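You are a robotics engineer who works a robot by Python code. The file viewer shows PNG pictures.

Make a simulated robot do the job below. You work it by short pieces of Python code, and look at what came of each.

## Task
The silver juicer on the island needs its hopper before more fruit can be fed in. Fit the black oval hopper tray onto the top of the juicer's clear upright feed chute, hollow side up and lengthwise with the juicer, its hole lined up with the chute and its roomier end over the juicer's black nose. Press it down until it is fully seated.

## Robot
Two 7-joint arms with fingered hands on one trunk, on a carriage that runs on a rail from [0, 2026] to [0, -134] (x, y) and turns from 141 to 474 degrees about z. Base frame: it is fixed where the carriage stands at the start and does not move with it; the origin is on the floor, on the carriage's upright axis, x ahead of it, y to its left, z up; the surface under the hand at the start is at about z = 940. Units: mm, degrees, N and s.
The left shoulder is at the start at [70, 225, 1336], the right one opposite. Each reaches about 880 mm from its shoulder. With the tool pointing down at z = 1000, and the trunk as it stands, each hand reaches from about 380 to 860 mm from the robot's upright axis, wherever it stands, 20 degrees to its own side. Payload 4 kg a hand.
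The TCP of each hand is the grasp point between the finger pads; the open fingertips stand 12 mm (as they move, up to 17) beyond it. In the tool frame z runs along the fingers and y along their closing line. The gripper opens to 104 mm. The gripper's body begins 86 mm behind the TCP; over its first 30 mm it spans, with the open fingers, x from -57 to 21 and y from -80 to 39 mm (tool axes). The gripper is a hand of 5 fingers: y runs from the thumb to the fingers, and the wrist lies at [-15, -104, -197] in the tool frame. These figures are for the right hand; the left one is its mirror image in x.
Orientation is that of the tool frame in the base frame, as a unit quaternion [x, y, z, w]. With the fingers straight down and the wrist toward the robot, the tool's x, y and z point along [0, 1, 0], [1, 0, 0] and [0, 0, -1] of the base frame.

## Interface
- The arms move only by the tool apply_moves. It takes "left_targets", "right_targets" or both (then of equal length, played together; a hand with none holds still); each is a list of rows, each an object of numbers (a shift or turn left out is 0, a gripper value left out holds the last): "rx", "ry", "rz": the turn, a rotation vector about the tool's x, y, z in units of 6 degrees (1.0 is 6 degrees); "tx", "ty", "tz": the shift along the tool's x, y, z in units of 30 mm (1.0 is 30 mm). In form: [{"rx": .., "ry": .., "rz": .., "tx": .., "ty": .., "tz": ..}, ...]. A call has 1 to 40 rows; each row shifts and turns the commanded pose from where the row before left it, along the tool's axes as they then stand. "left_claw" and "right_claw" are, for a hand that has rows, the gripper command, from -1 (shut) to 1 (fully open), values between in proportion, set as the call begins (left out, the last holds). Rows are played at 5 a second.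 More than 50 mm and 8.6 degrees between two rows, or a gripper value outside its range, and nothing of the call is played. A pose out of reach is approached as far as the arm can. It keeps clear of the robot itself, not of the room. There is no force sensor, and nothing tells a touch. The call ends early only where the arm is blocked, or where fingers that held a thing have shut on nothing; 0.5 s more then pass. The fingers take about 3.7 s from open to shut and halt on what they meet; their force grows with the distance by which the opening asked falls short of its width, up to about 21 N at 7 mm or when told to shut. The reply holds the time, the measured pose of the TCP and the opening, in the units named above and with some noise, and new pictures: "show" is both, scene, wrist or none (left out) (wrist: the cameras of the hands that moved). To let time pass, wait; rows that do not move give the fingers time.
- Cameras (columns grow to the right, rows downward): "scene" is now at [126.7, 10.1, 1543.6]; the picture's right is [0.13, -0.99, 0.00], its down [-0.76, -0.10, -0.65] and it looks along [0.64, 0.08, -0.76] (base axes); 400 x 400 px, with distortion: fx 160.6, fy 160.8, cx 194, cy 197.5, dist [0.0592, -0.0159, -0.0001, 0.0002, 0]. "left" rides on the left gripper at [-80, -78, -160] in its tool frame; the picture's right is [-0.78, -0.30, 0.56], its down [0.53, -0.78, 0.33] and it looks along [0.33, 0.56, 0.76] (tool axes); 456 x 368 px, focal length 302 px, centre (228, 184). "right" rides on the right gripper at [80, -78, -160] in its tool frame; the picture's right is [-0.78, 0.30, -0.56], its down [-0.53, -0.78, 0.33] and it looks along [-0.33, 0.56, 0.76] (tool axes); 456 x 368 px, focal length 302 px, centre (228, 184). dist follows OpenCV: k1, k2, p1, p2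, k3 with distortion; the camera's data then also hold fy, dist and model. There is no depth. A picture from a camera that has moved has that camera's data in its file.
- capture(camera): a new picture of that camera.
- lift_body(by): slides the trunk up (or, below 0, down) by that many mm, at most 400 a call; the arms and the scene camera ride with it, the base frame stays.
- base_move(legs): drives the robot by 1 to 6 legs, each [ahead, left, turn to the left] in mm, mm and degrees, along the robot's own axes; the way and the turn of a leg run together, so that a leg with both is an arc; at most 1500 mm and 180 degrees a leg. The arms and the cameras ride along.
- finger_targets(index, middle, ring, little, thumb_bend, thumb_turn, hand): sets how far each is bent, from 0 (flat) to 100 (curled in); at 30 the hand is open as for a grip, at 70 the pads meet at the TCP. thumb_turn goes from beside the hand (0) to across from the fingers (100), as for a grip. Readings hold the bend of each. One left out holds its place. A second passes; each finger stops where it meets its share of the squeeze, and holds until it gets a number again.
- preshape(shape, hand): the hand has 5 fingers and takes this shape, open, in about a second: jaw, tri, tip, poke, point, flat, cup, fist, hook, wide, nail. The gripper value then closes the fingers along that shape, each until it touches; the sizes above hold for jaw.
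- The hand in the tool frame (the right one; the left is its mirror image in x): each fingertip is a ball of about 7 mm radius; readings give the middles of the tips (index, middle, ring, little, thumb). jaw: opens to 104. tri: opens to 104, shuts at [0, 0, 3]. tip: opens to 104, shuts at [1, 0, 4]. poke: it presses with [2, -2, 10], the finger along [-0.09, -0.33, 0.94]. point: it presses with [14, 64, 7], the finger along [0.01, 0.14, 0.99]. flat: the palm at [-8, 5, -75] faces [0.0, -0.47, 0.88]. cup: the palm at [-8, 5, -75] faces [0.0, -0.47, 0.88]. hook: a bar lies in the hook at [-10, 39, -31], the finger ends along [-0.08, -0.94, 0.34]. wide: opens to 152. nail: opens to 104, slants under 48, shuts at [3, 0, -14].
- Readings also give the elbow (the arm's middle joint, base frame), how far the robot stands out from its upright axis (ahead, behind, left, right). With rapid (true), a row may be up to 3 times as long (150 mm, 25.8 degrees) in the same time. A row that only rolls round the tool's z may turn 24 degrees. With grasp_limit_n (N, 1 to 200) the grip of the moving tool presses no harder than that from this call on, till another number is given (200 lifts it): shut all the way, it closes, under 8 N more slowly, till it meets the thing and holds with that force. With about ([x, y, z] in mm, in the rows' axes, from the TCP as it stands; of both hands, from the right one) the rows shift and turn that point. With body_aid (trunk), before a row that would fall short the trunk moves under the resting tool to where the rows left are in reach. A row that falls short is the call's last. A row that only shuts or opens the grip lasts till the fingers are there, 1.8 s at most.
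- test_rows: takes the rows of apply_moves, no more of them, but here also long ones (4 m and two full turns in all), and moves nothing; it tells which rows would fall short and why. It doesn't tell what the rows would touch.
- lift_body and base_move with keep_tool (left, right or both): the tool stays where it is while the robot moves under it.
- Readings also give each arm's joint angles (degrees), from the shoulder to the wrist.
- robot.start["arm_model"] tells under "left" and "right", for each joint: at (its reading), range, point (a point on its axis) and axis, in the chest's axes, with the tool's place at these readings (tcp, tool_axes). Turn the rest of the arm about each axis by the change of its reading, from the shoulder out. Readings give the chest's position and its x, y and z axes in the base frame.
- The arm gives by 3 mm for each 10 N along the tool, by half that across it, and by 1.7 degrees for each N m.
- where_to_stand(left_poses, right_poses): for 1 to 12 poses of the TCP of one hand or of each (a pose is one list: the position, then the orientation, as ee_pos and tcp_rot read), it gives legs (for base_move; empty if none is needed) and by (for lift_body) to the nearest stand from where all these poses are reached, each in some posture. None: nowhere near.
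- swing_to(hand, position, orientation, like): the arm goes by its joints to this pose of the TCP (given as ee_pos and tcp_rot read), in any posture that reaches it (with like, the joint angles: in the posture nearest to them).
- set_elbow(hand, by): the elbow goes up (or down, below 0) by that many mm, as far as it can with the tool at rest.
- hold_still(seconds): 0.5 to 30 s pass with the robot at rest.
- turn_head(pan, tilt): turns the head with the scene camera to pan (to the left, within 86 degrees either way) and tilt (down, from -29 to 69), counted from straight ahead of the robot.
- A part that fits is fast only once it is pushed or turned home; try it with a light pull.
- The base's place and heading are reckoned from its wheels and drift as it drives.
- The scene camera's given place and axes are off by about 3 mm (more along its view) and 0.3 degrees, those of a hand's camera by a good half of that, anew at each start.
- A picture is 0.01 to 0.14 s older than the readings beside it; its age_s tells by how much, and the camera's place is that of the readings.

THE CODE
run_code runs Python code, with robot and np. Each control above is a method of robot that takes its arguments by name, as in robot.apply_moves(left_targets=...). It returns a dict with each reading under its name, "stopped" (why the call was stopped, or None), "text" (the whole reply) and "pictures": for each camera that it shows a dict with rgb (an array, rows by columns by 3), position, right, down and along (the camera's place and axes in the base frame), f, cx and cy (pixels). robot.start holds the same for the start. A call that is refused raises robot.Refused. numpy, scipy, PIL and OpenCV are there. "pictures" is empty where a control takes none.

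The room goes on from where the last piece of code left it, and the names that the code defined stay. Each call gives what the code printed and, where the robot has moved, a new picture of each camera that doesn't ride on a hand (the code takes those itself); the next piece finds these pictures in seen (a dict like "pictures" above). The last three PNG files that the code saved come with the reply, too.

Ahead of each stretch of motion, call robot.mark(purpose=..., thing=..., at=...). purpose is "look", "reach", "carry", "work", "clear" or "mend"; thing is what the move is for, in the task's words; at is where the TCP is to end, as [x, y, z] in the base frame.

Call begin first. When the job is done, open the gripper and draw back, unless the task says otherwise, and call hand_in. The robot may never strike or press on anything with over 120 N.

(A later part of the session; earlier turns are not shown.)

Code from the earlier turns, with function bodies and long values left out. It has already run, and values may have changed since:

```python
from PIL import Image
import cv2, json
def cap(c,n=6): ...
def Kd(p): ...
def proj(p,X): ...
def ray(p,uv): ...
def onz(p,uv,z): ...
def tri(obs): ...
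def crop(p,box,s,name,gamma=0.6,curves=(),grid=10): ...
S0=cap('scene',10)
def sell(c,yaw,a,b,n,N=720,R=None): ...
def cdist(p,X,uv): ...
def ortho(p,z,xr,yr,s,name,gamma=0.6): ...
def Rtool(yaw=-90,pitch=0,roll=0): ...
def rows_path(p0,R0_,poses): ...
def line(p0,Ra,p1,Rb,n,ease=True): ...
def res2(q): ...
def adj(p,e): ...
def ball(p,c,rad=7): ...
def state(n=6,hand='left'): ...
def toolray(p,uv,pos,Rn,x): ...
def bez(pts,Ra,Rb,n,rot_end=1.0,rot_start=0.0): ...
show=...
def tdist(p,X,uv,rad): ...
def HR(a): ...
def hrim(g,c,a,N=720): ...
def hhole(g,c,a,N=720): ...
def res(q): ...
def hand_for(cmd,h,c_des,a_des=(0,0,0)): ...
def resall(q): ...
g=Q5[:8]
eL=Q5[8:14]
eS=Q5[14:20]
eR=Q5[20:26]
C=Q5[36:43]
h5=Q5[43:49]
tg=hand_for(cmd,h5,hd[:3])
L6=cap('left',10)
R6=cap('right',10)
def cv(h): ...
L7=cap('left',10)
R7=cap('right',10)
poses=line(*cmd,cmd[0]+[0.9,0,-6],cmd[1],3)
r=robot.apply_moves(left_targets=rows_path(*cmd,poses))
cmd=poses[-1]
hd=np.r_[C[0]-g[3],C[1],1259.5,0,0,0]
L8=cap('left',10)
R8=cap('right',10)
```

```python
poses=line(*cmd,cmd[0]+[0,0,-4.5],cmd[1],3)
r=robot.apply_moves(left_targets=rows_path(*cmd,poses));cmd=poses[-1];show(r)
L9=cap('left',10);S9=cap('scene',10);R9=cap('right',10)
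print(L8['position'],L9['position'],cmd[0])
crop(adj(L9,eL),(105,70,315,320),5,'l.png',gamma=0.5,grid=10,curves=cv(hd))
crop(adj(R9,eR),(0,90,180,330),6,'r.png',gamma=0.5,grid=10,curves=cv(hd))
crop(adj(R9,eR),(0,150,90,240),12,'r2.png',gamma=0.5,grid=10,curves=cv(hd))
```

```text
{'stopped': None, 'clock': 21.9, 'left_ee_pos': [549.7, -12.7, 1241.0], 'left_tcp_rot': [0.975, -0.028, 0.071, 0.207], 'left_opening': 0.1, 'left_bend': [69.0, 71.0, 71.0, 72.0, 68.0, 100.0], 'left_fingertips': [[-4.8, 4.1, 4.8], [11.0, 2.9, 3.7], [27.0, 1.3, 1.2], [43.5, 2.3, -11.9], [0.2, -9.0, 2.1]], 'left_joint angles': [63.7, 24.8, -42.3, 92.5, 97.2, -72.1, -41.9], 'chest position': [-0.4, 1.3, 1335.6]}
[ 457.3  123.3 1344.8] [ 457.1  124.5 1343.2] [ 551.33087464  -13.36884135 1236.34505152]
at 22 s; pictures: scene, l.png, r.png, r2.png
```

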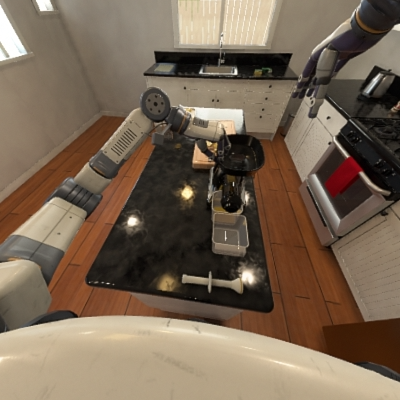

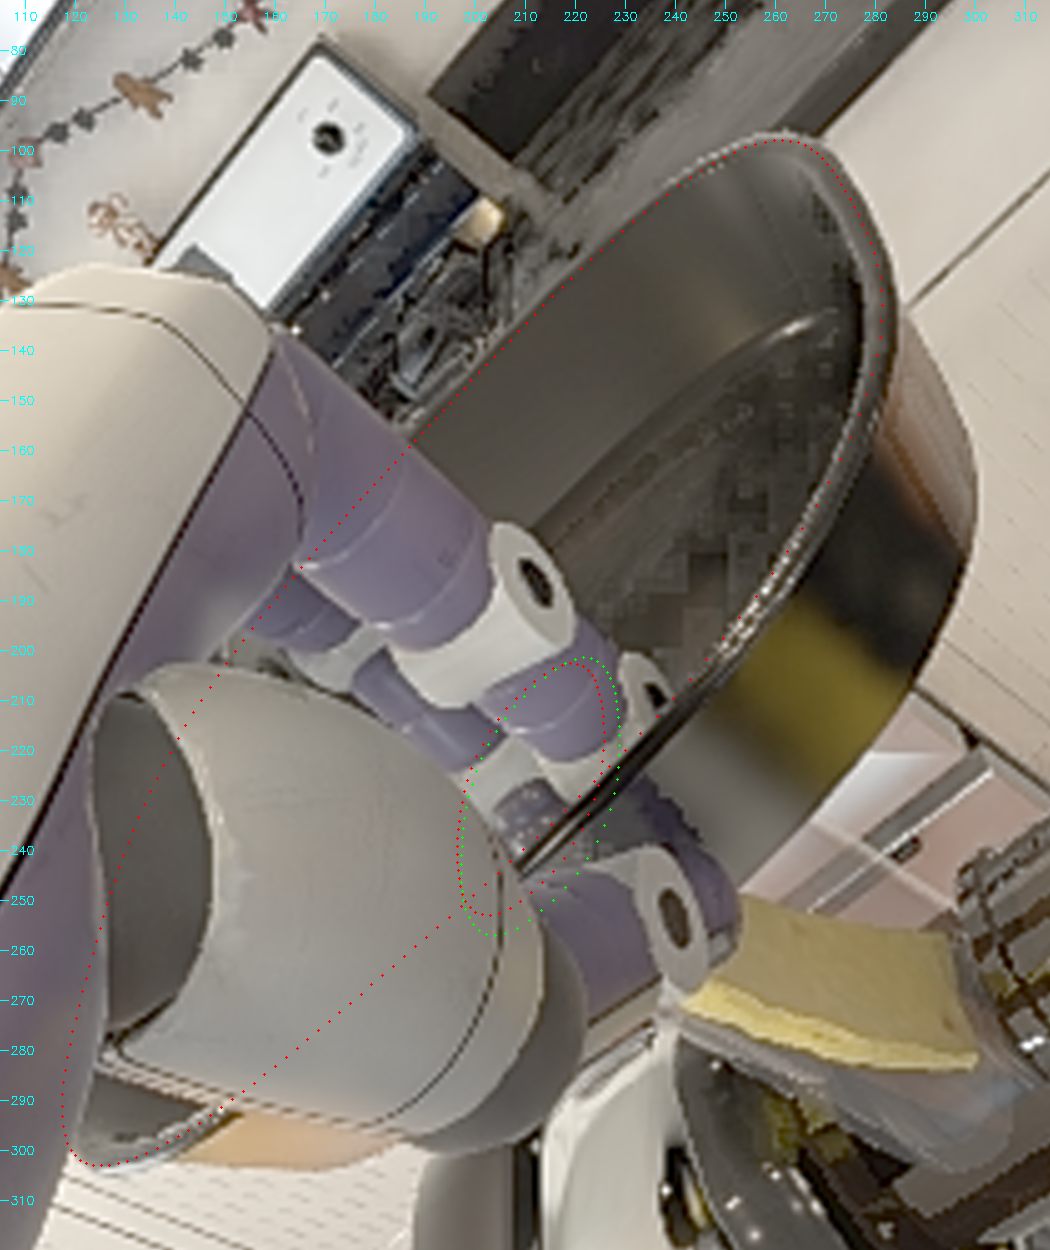

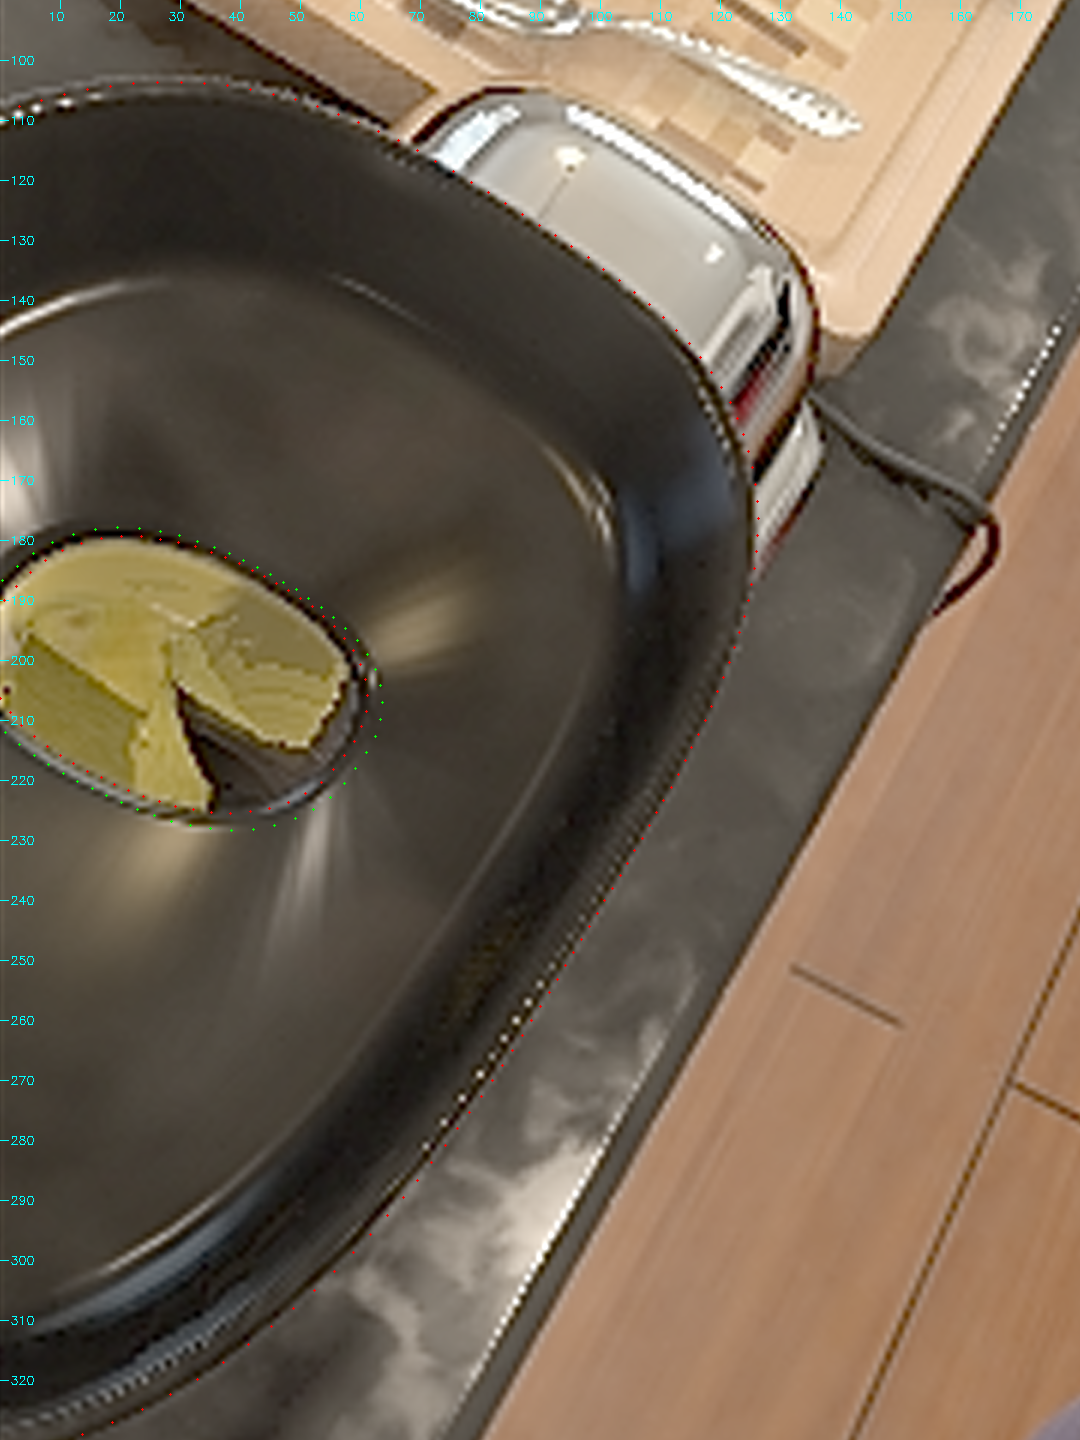

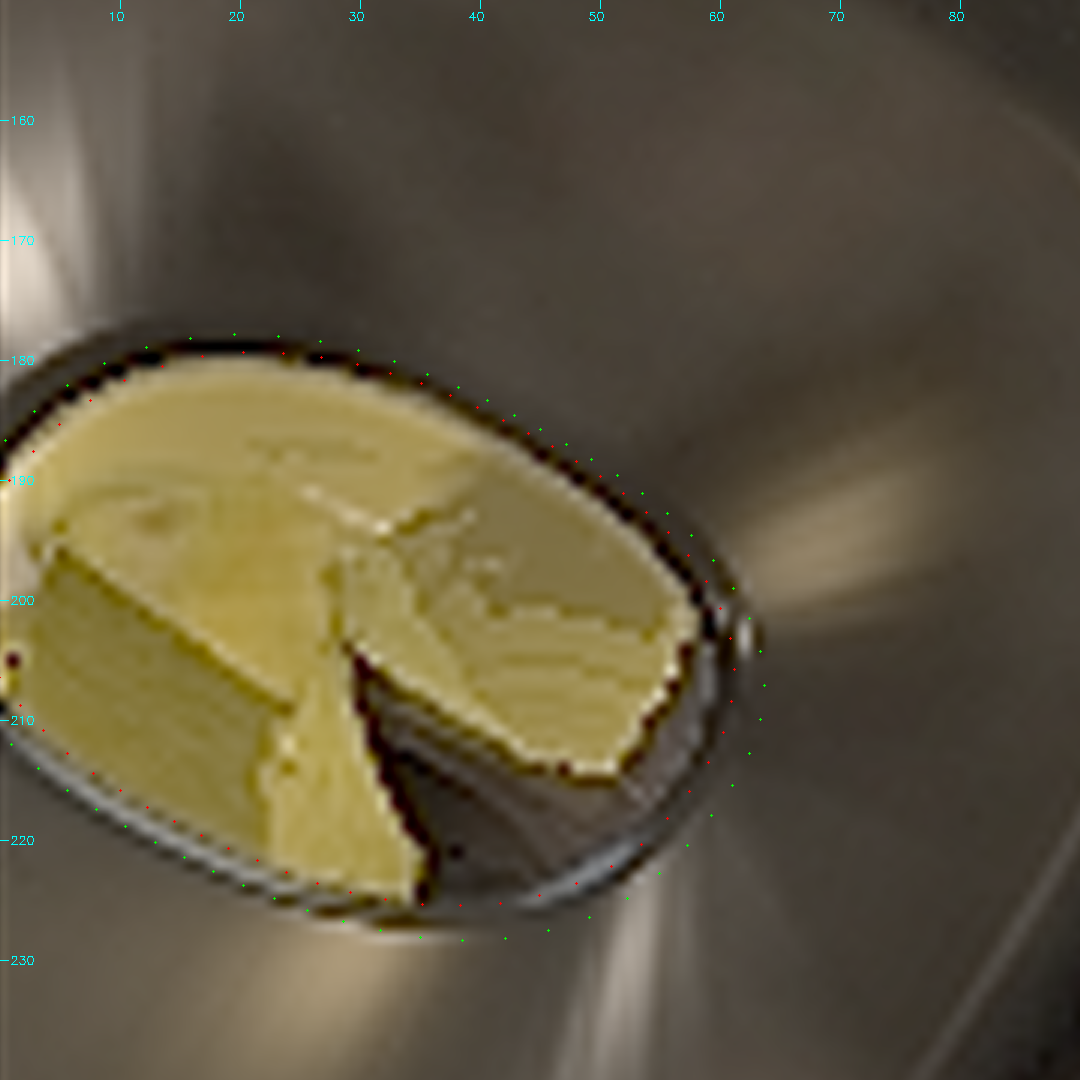

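```python
poses=line(*cmd,cmd[0]+[0,0,-5],cmd[1],3);poses+=[poses[-1]]*2
r=robot.apply_moves(left_targets=rows_path(*cmd,poses));cmd=poses[-1];show(r)
L10=cap('left',10);S10=cap('scene',10);R10=cap('right',10)
print(L9['position'],L10['position'],cmd[0]);print(R8['position'],R9['position'],R10['position'])
crop(adj(L10,eL),(105,70,315,320),5,'l.png',gamma=0.5,grid=10,curves=cv(hd))
crop(adj(R10,eR),(0,90,180,330),6,'r.png',gamma=0.5,grid=10,curves=cv(hd))
```

```text
{'stopped': None, 'clock': 23.2, 'left_ee_pos': [550.0, -12.7, 1240.5], 'left_tcp_rot': [0.975, -0.028, 0.071, 0.208], 'left_opening': 0.1, 'left_bend': [69.0, 71.0, 71.0, 72.0, 68.0, 100.0], 'left_fingertips': [[-7.0, 4.7, 4.9], [11.0, 2.9, 3.7], [27.0, 1.3, 1.2], [43.5, 2.3, -11.9], [0.2, -9.0, 2.1]], 'left_joint angles': [63.5, 24.9, -42.1, 92.6, 97.1, -71.8, -42.2], 'chest position': [-0.9, 1.1, 1335.6]}
[ 457.1  124.5 1343.2] [ 455.6  126.3 1341.3] [ 551.33087464  -13.36884135 1231.34505152]
[ 503.1 -112.  1551.7] [ 502.3 -111.8 1550.1] [ 500.5 -112.  1551.7]
at 23 s; pictures: scene, l.png, r.png
```

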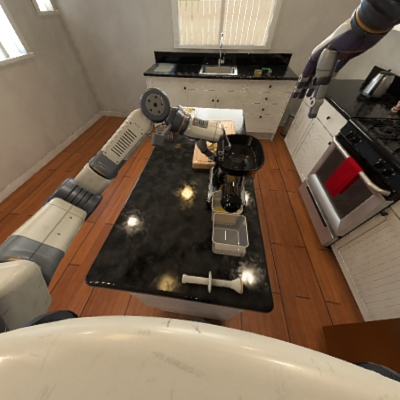

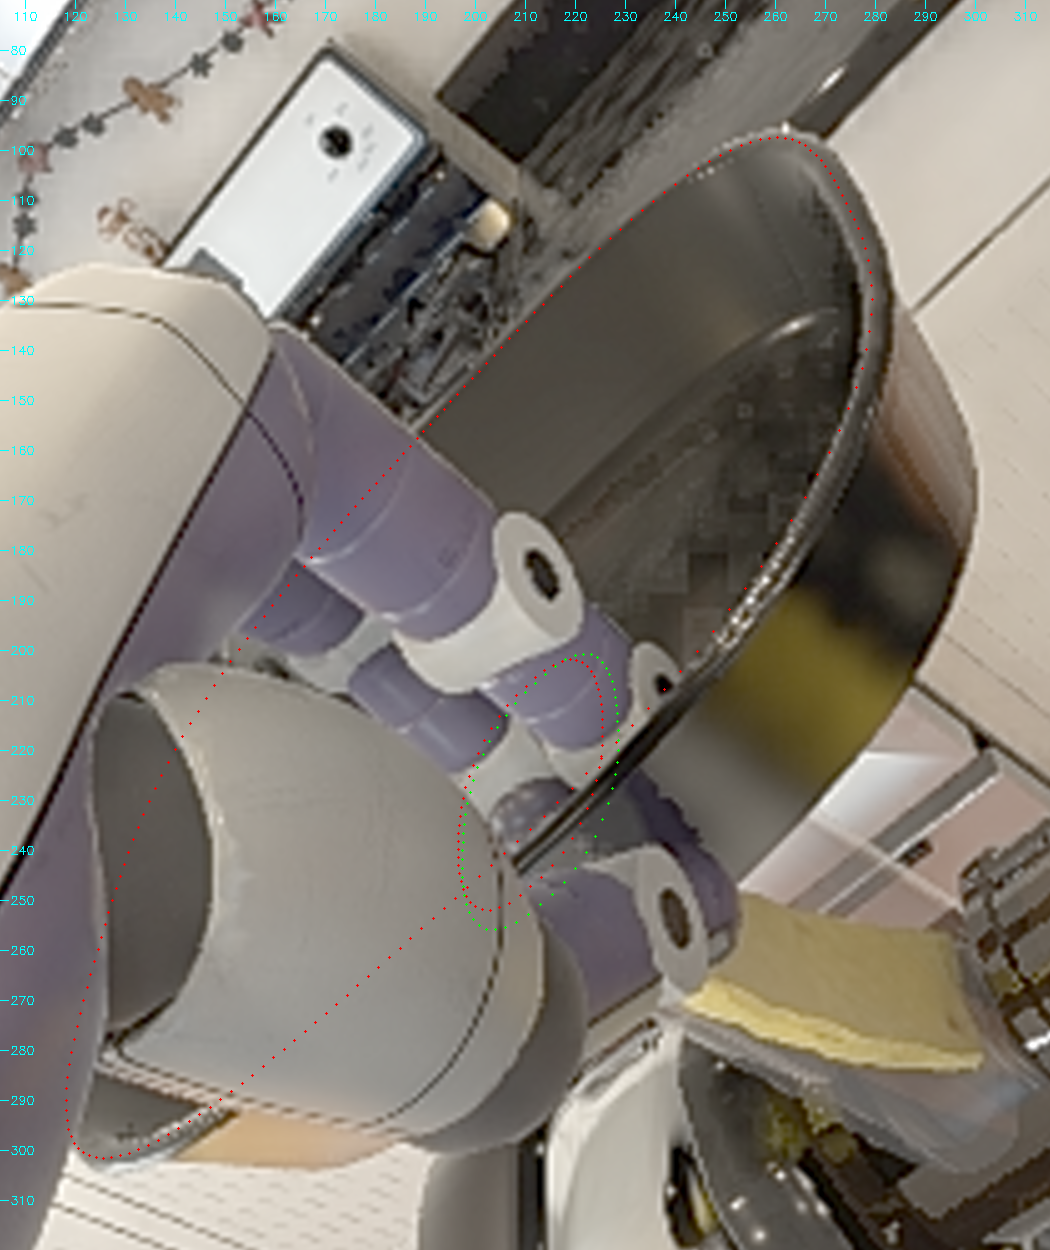

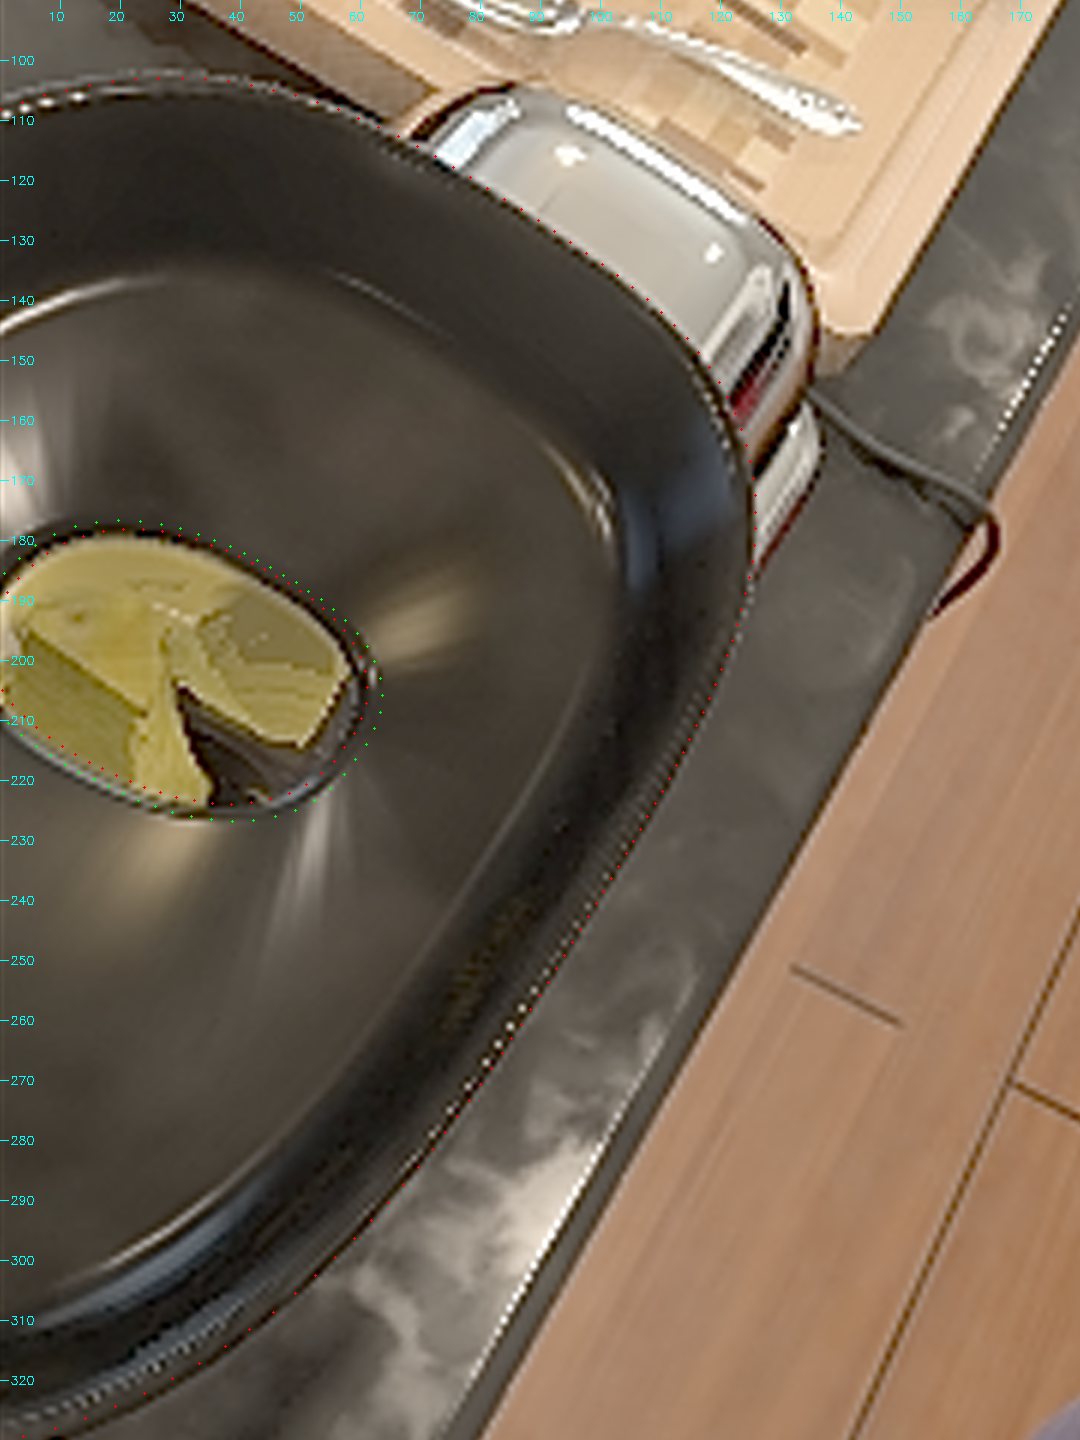

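```python
tgp=np.array([550.8,-13.2,1245.5])
robot.mark(purpose='work',thing='black oval hopper tray',at=tgp.tolist())
poses=line(*cmd,tgp,cmd[1],4);poses+=[poses[-1]]
r=robot.apply_moves(left_targets=rows_path(*cmd,poses));cmd=poses[-1];show(r)
L11=cap('left',10);S11=cap('scene',10);R11=cap('right',10)
print(L10['position'],L11['position'],cmd[0]);print(R11['position'])
def shift(a,b,box):
    x0,y0,x1,y1=box
    A=np.sqrt(a['rgb'].mean(2)).astype(np.float32);Bb=np.sqrt(b['rgb'].mean(2)).astype(np.float32)
    W=np.array([[1,0,x0],[0,1,y0]],np.float32)
    try: cc,W=cv2.findTransformECC(A[y0:y1,x0:x1].copy(),Bb,W,cv2.MOTION_TRANSLATION,(3,100,1e-6),None,3)
    except Exception as e: return None
    return (W[:,2]-[x0,y0]).round(2)
for n,x in [('R7',R7),('R8',R8),('R10',R10),('R11',R11)]:
    print(n,'far rim',shift(R9,x,(3,95,60,115)),'floor',shift(R9,x,(85,155,115,195)),'fruit',shift(R9,x,(25,195,55,220)),'juicer',shift(R9,x,(88,100,135,128)),'board',shift(R9,x,(90,10,180,90)))
for n,x in [('L7',L7),('L8',L8),('L10',L10),('L11',L11)]:
    print(n,'rim',shift(L9,x,(245,95,285,130)),'fruit',shift(L9,x,(258,248,310,292)))
crop(adj(L11,eL),(105,70,315,320),5,'l.png',gamma=0.5,grid=10,curves=cv(hd))
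crop(adj(R11,eR),(0,90,180,330),6,'r.png',gamma=0.5,grid=10,curves=cv(hd))
```

```text
{'stopped': None, 'clock': 24.3, 'left_ee_pos': [549.5, -13.5, 1244.4], 'left_tcp_rot': [0.977, -0.028, 0.067, 0.202], 'left_opening': 0.1, 'left_bend': [68.0, 71.0, 71.0, 72.0, 68.0, 100.0], 'left_fingertips': [[-7.0, 4.7, 4.9], [9.4, 3.4, 4.0], [27.0, 1.3, 1.2], [42.4, 1.9, -12.3], [0.3, -10.3, 3.4]], 'left_joint angles': [64.3, 24.6, -42.3, 92.4, 97.1, -72.7, -41.3], 'chest position': [0.3, 0.4, 1336.8]}
[ 455.6  126.3 1341.3] [ 458.7  123.1 1347.1] [ 550.8  -13.2 1245.5]
[ 503.3 -113.2 1551.3]
R7 far rim [-2.55 -1.64] floor [ 0.58 -0.38] fruit [-0.87  0.1 ] juicer [-0.2  -0.23] board [-0.22 -0.3 ]
R8 far rim [-0.89 -0.67] floor [ 0.1  -0.55] fruit [-0.49  0.05] juicer [-0.12 -0.11] board [-0.1  -0.12]
R10 far rim [-0.41 -0.48] floor [ 0.01 -0.46] fruit [-0.08 -0.47] juicer [ 0.21 -0.24] board [-0.11 -0.2 ]
R11 far rim [-0.58  0.03] floor [-0.56  1.16] fruit [-1.26  0.16] juicer [-0.38 -0.09] board [-0.37 -0.35]
L7 rim [0.09 0.68] fruit [2.56 2.76]
L8 rim [-0.03 -0.12] fruit [0.78 0.2 ]
L10 rim [0.1  0.11] fruit [0.94 0.01]
L11 rim [2.03 0.97] fruit [0.82 0.49]
at 24 s; pictures: scene, l.png, r.png
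```

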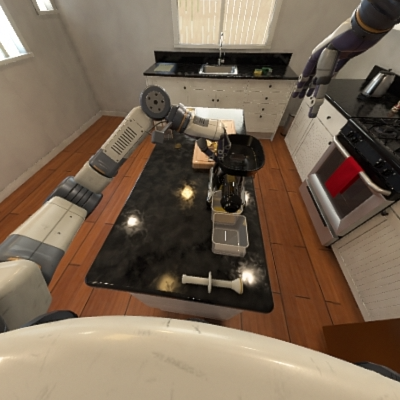

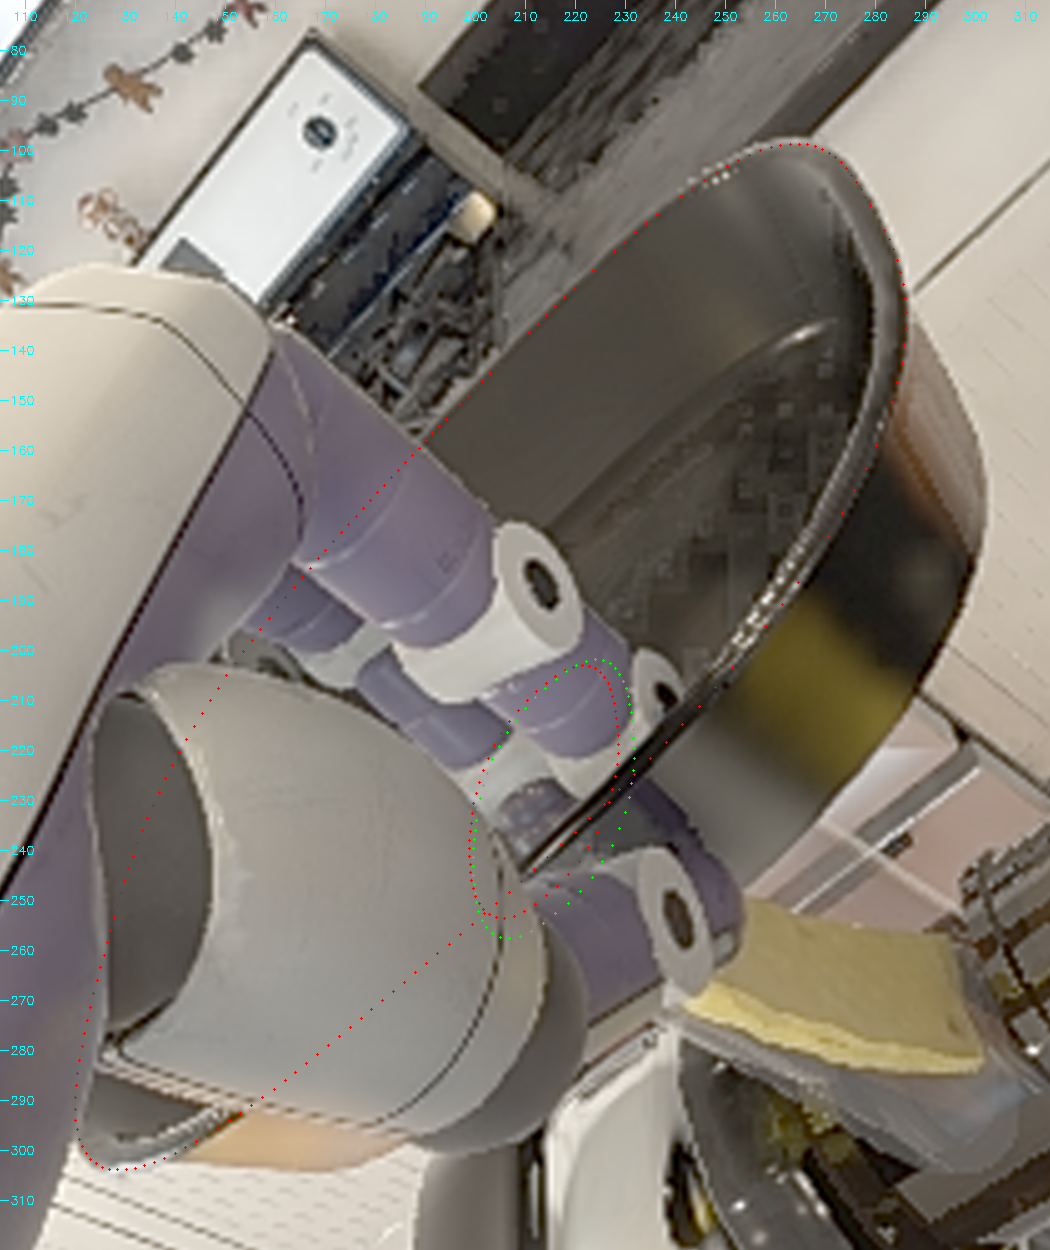

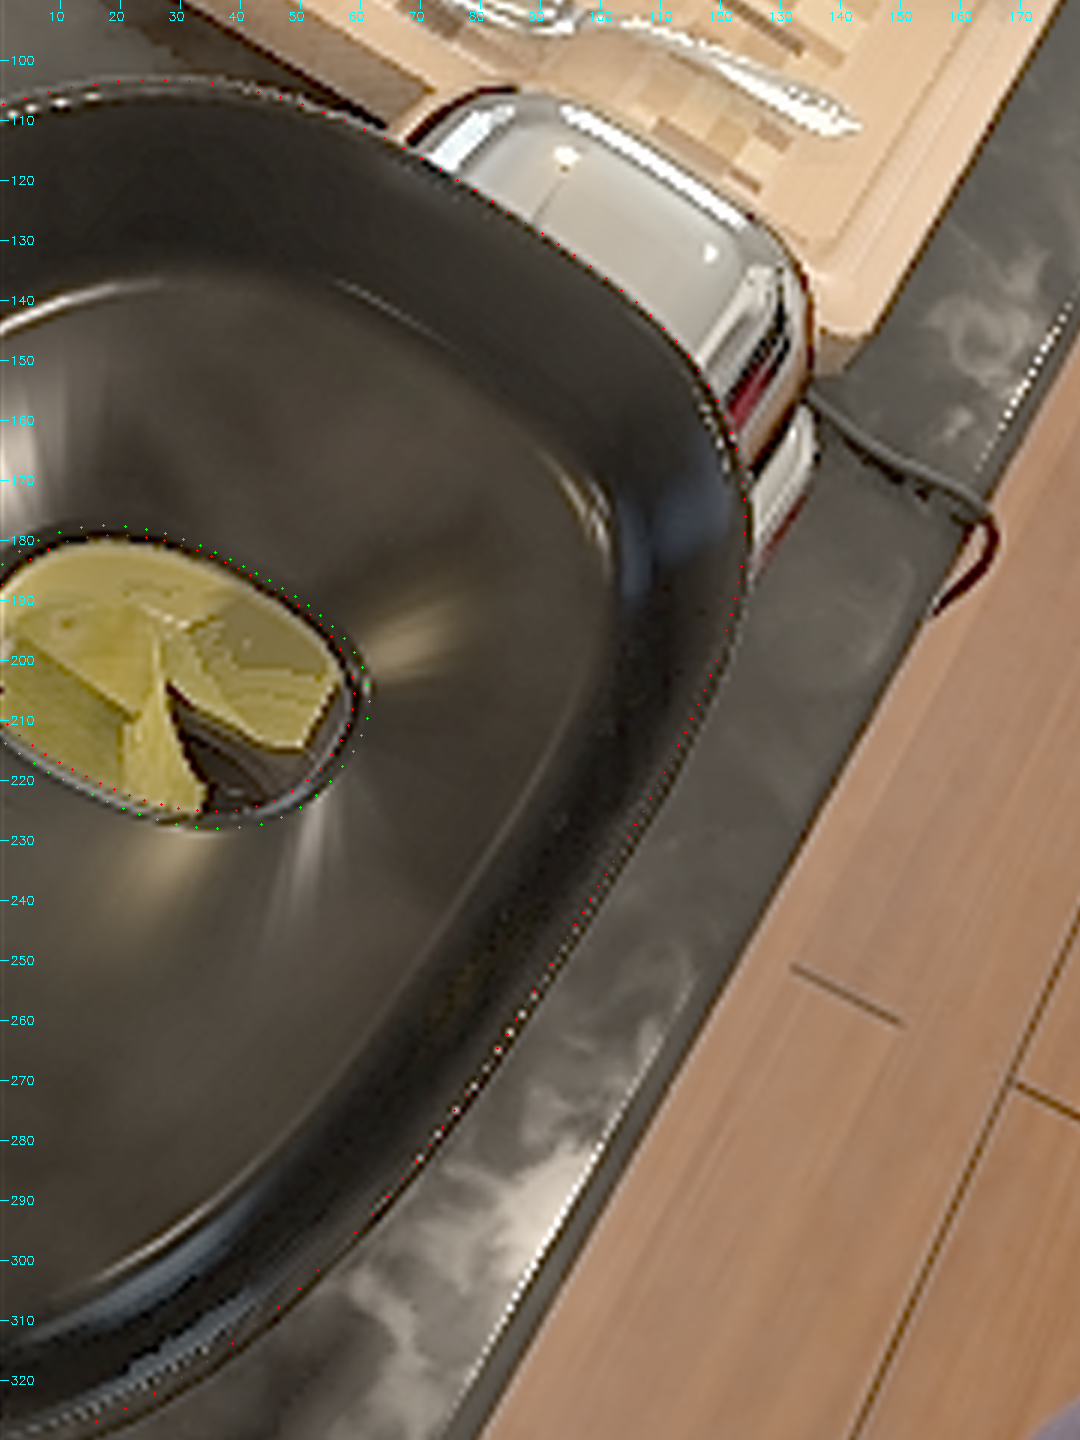

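```python
end=np.array([565,75,1370.])
q=adj(L11,eL);q['position']=q['position']+end-cmd[0];print(proj(q,C[:3]))
robot.mark(purpose='clear',thing='black oval hopper tray',at=end.tolist())
poses=line(*cmd,[550.8,-13.2,1240.0],cmd[1],2)
r=robot.apply_moves(left_targets=rows_path(*cmd,poses));cmd=poses[-1]
r=robot.apply_moves(left_targets=[{}],left_claw=-0.5);show(r)
if r['left_opening']>28:
    zt=cmd[1].apply([0,0,1])
    poses=bez([cmd[0],cmd[0]-70*zt,end],cmd[1],cmd[1],10)
    r=robot.apply_moves(left_targets=rows_path(*cmd,poses),left_claw=0.1);cmd=poses[-1];show(r)
L12=cap('left',10);S12=cap('scene',10);R12=cap('right',10)
crop(adj(L12,eL),(0,0,456,368),3,'l.png',gamma=0.55,grid=20,curves=cv(hd)[:1])
crop(adj(R12,eR),(0,90,180,330),6,'r.png',gamma=0.5,grid=10,curves=cv(hd))
crop(adj(S12,eS),(190,110,290,270),8,'s.png',grid=10)
for n,x in [('R12',R12)]:
    print(n,'far rim',shift(R9,x,(3,95,60,115)),'floor',shift(R9,x,(85,155,115,195)),'fruit',shift(R9,x,(25,195,55,220)),'juicer',shift(R9,x,(88,100,135,128)),'board',shift(R9,x,(90,10,180,90)))
```

```text
[[293.15726264 219.69519844]]
{'stopped': None, 'clock': 26.5, 'left_ee_pos': [549.8, -12.8, 1239.8], 'left_tcp_rot': [0.976, -0.028, 0.069, 0.205], 'left_opening': 38.9, 'left_bend': [55.0, 55.0, 55.0, 55.0, 54.0, 100.0], 'left_fingertips': [[-6.0, 27.1, 3.8], [11.3, 25.8, 4.3], [28.2, 26.7, -0.4], [41.6, 28.9, -12.0], [0.1, -26.8, 2.4]], 'left_joint angles': [63.6, 24.8, -42.1, 92.5, 97.1, -72.3, -41.9], 'chest position': [1.1, -1.2, 1336.1]}
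{'stopped': None, 'clock': 29.0, 'left_ee_pos': [564.2, 76.6, 1370.0], 'left_tcp_rot': [0.976, -0.028, 0.069, 0.206], 'left_opening': 82.1, 'left_bend': [38.0, 38.0, 38.0, 39.0, 39.0, 98.0], 'left_fingertips': [[-6.1, 48.9, 4.4], [11.3, 49.5, 4.2], [28.6, 48.6, -0.1], [42.3, 47.3, -14.9], [-0.2, -49.8, 3.3]], 'left_joint angles': [78.0, 28.9, -35.4, 82.2, 107.8, -86.3, -41.6], 'chest position': [0.9, -1.3, 1336.5]}
R12 far rim [-0.12  0.1 ] floor [-0.4   0.31] fruit [-0.66  0.09] juicer [-0.18 -0.06] board [-0.22 -0.22]
at 29 s; pictures: scene, l.png, r.png, s.png
```

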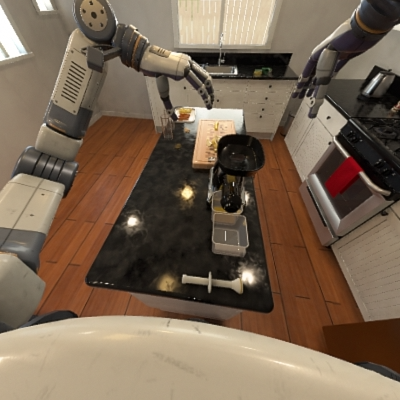

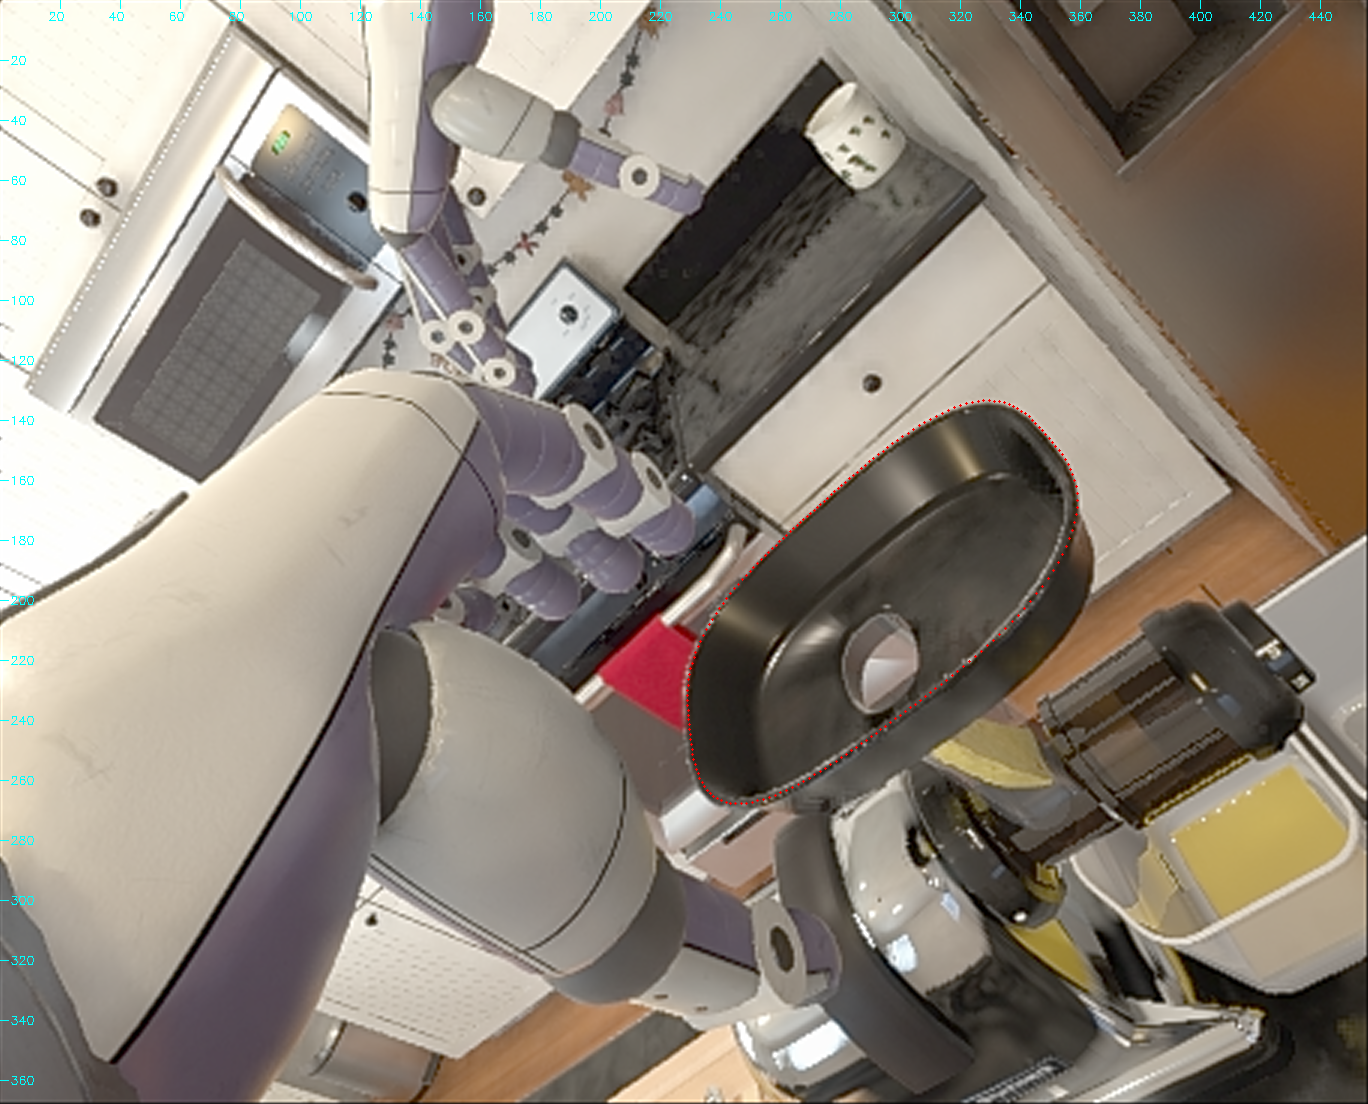

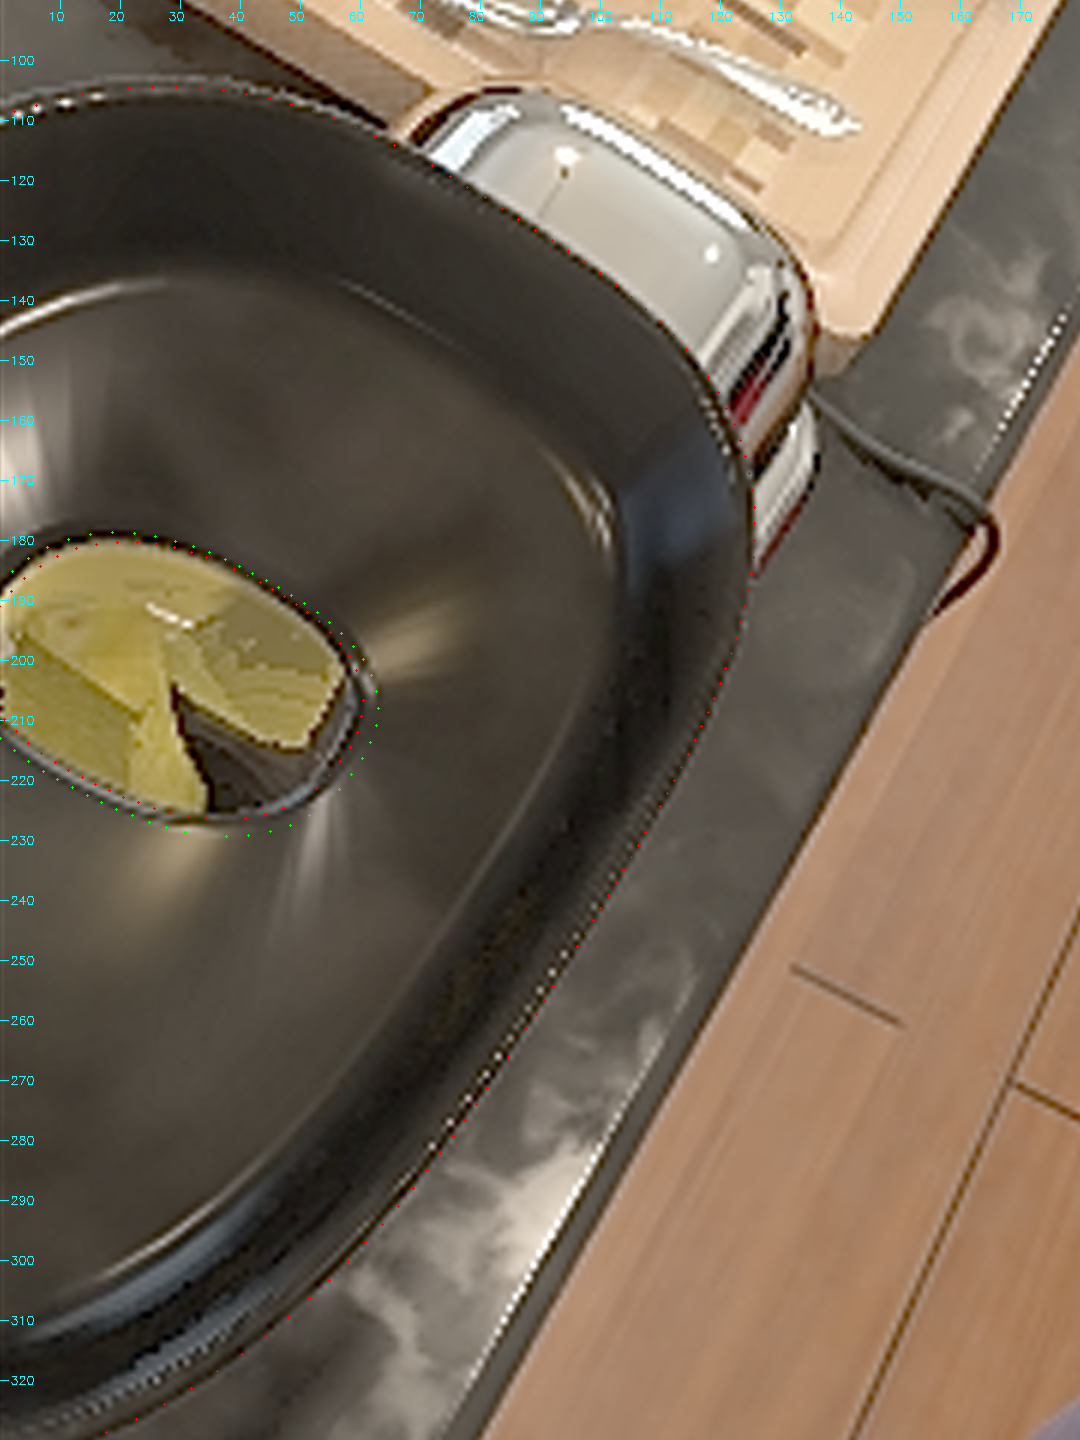

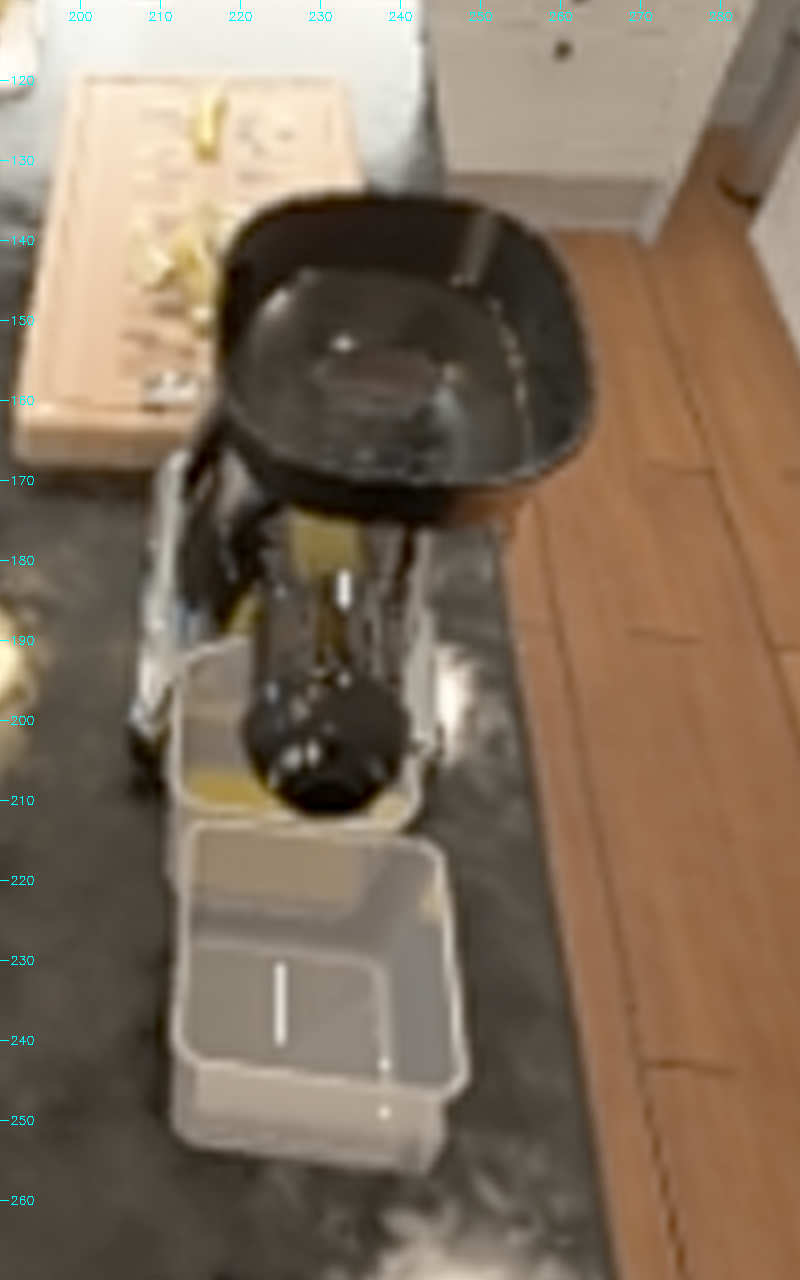

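```python
crop(adj(L12,eL),(270,195,320,248),22,'l.png',gamma=0.55,grid=5)
crop(adj(L12,eL),(215,120,380,285),7,'l2.png',gamma=0.55,grid=10)
d=np.abs(S12['rgb']-S0['rgb']).max(2)
Image.fromarray(np.clip(d*3,0,255).astype(np.uint8)).crop((70,90,290,320)).resize((880,920)).save('d.png')
```

```text
at 29 s; pictures: l.png, l2.png, d.png
```

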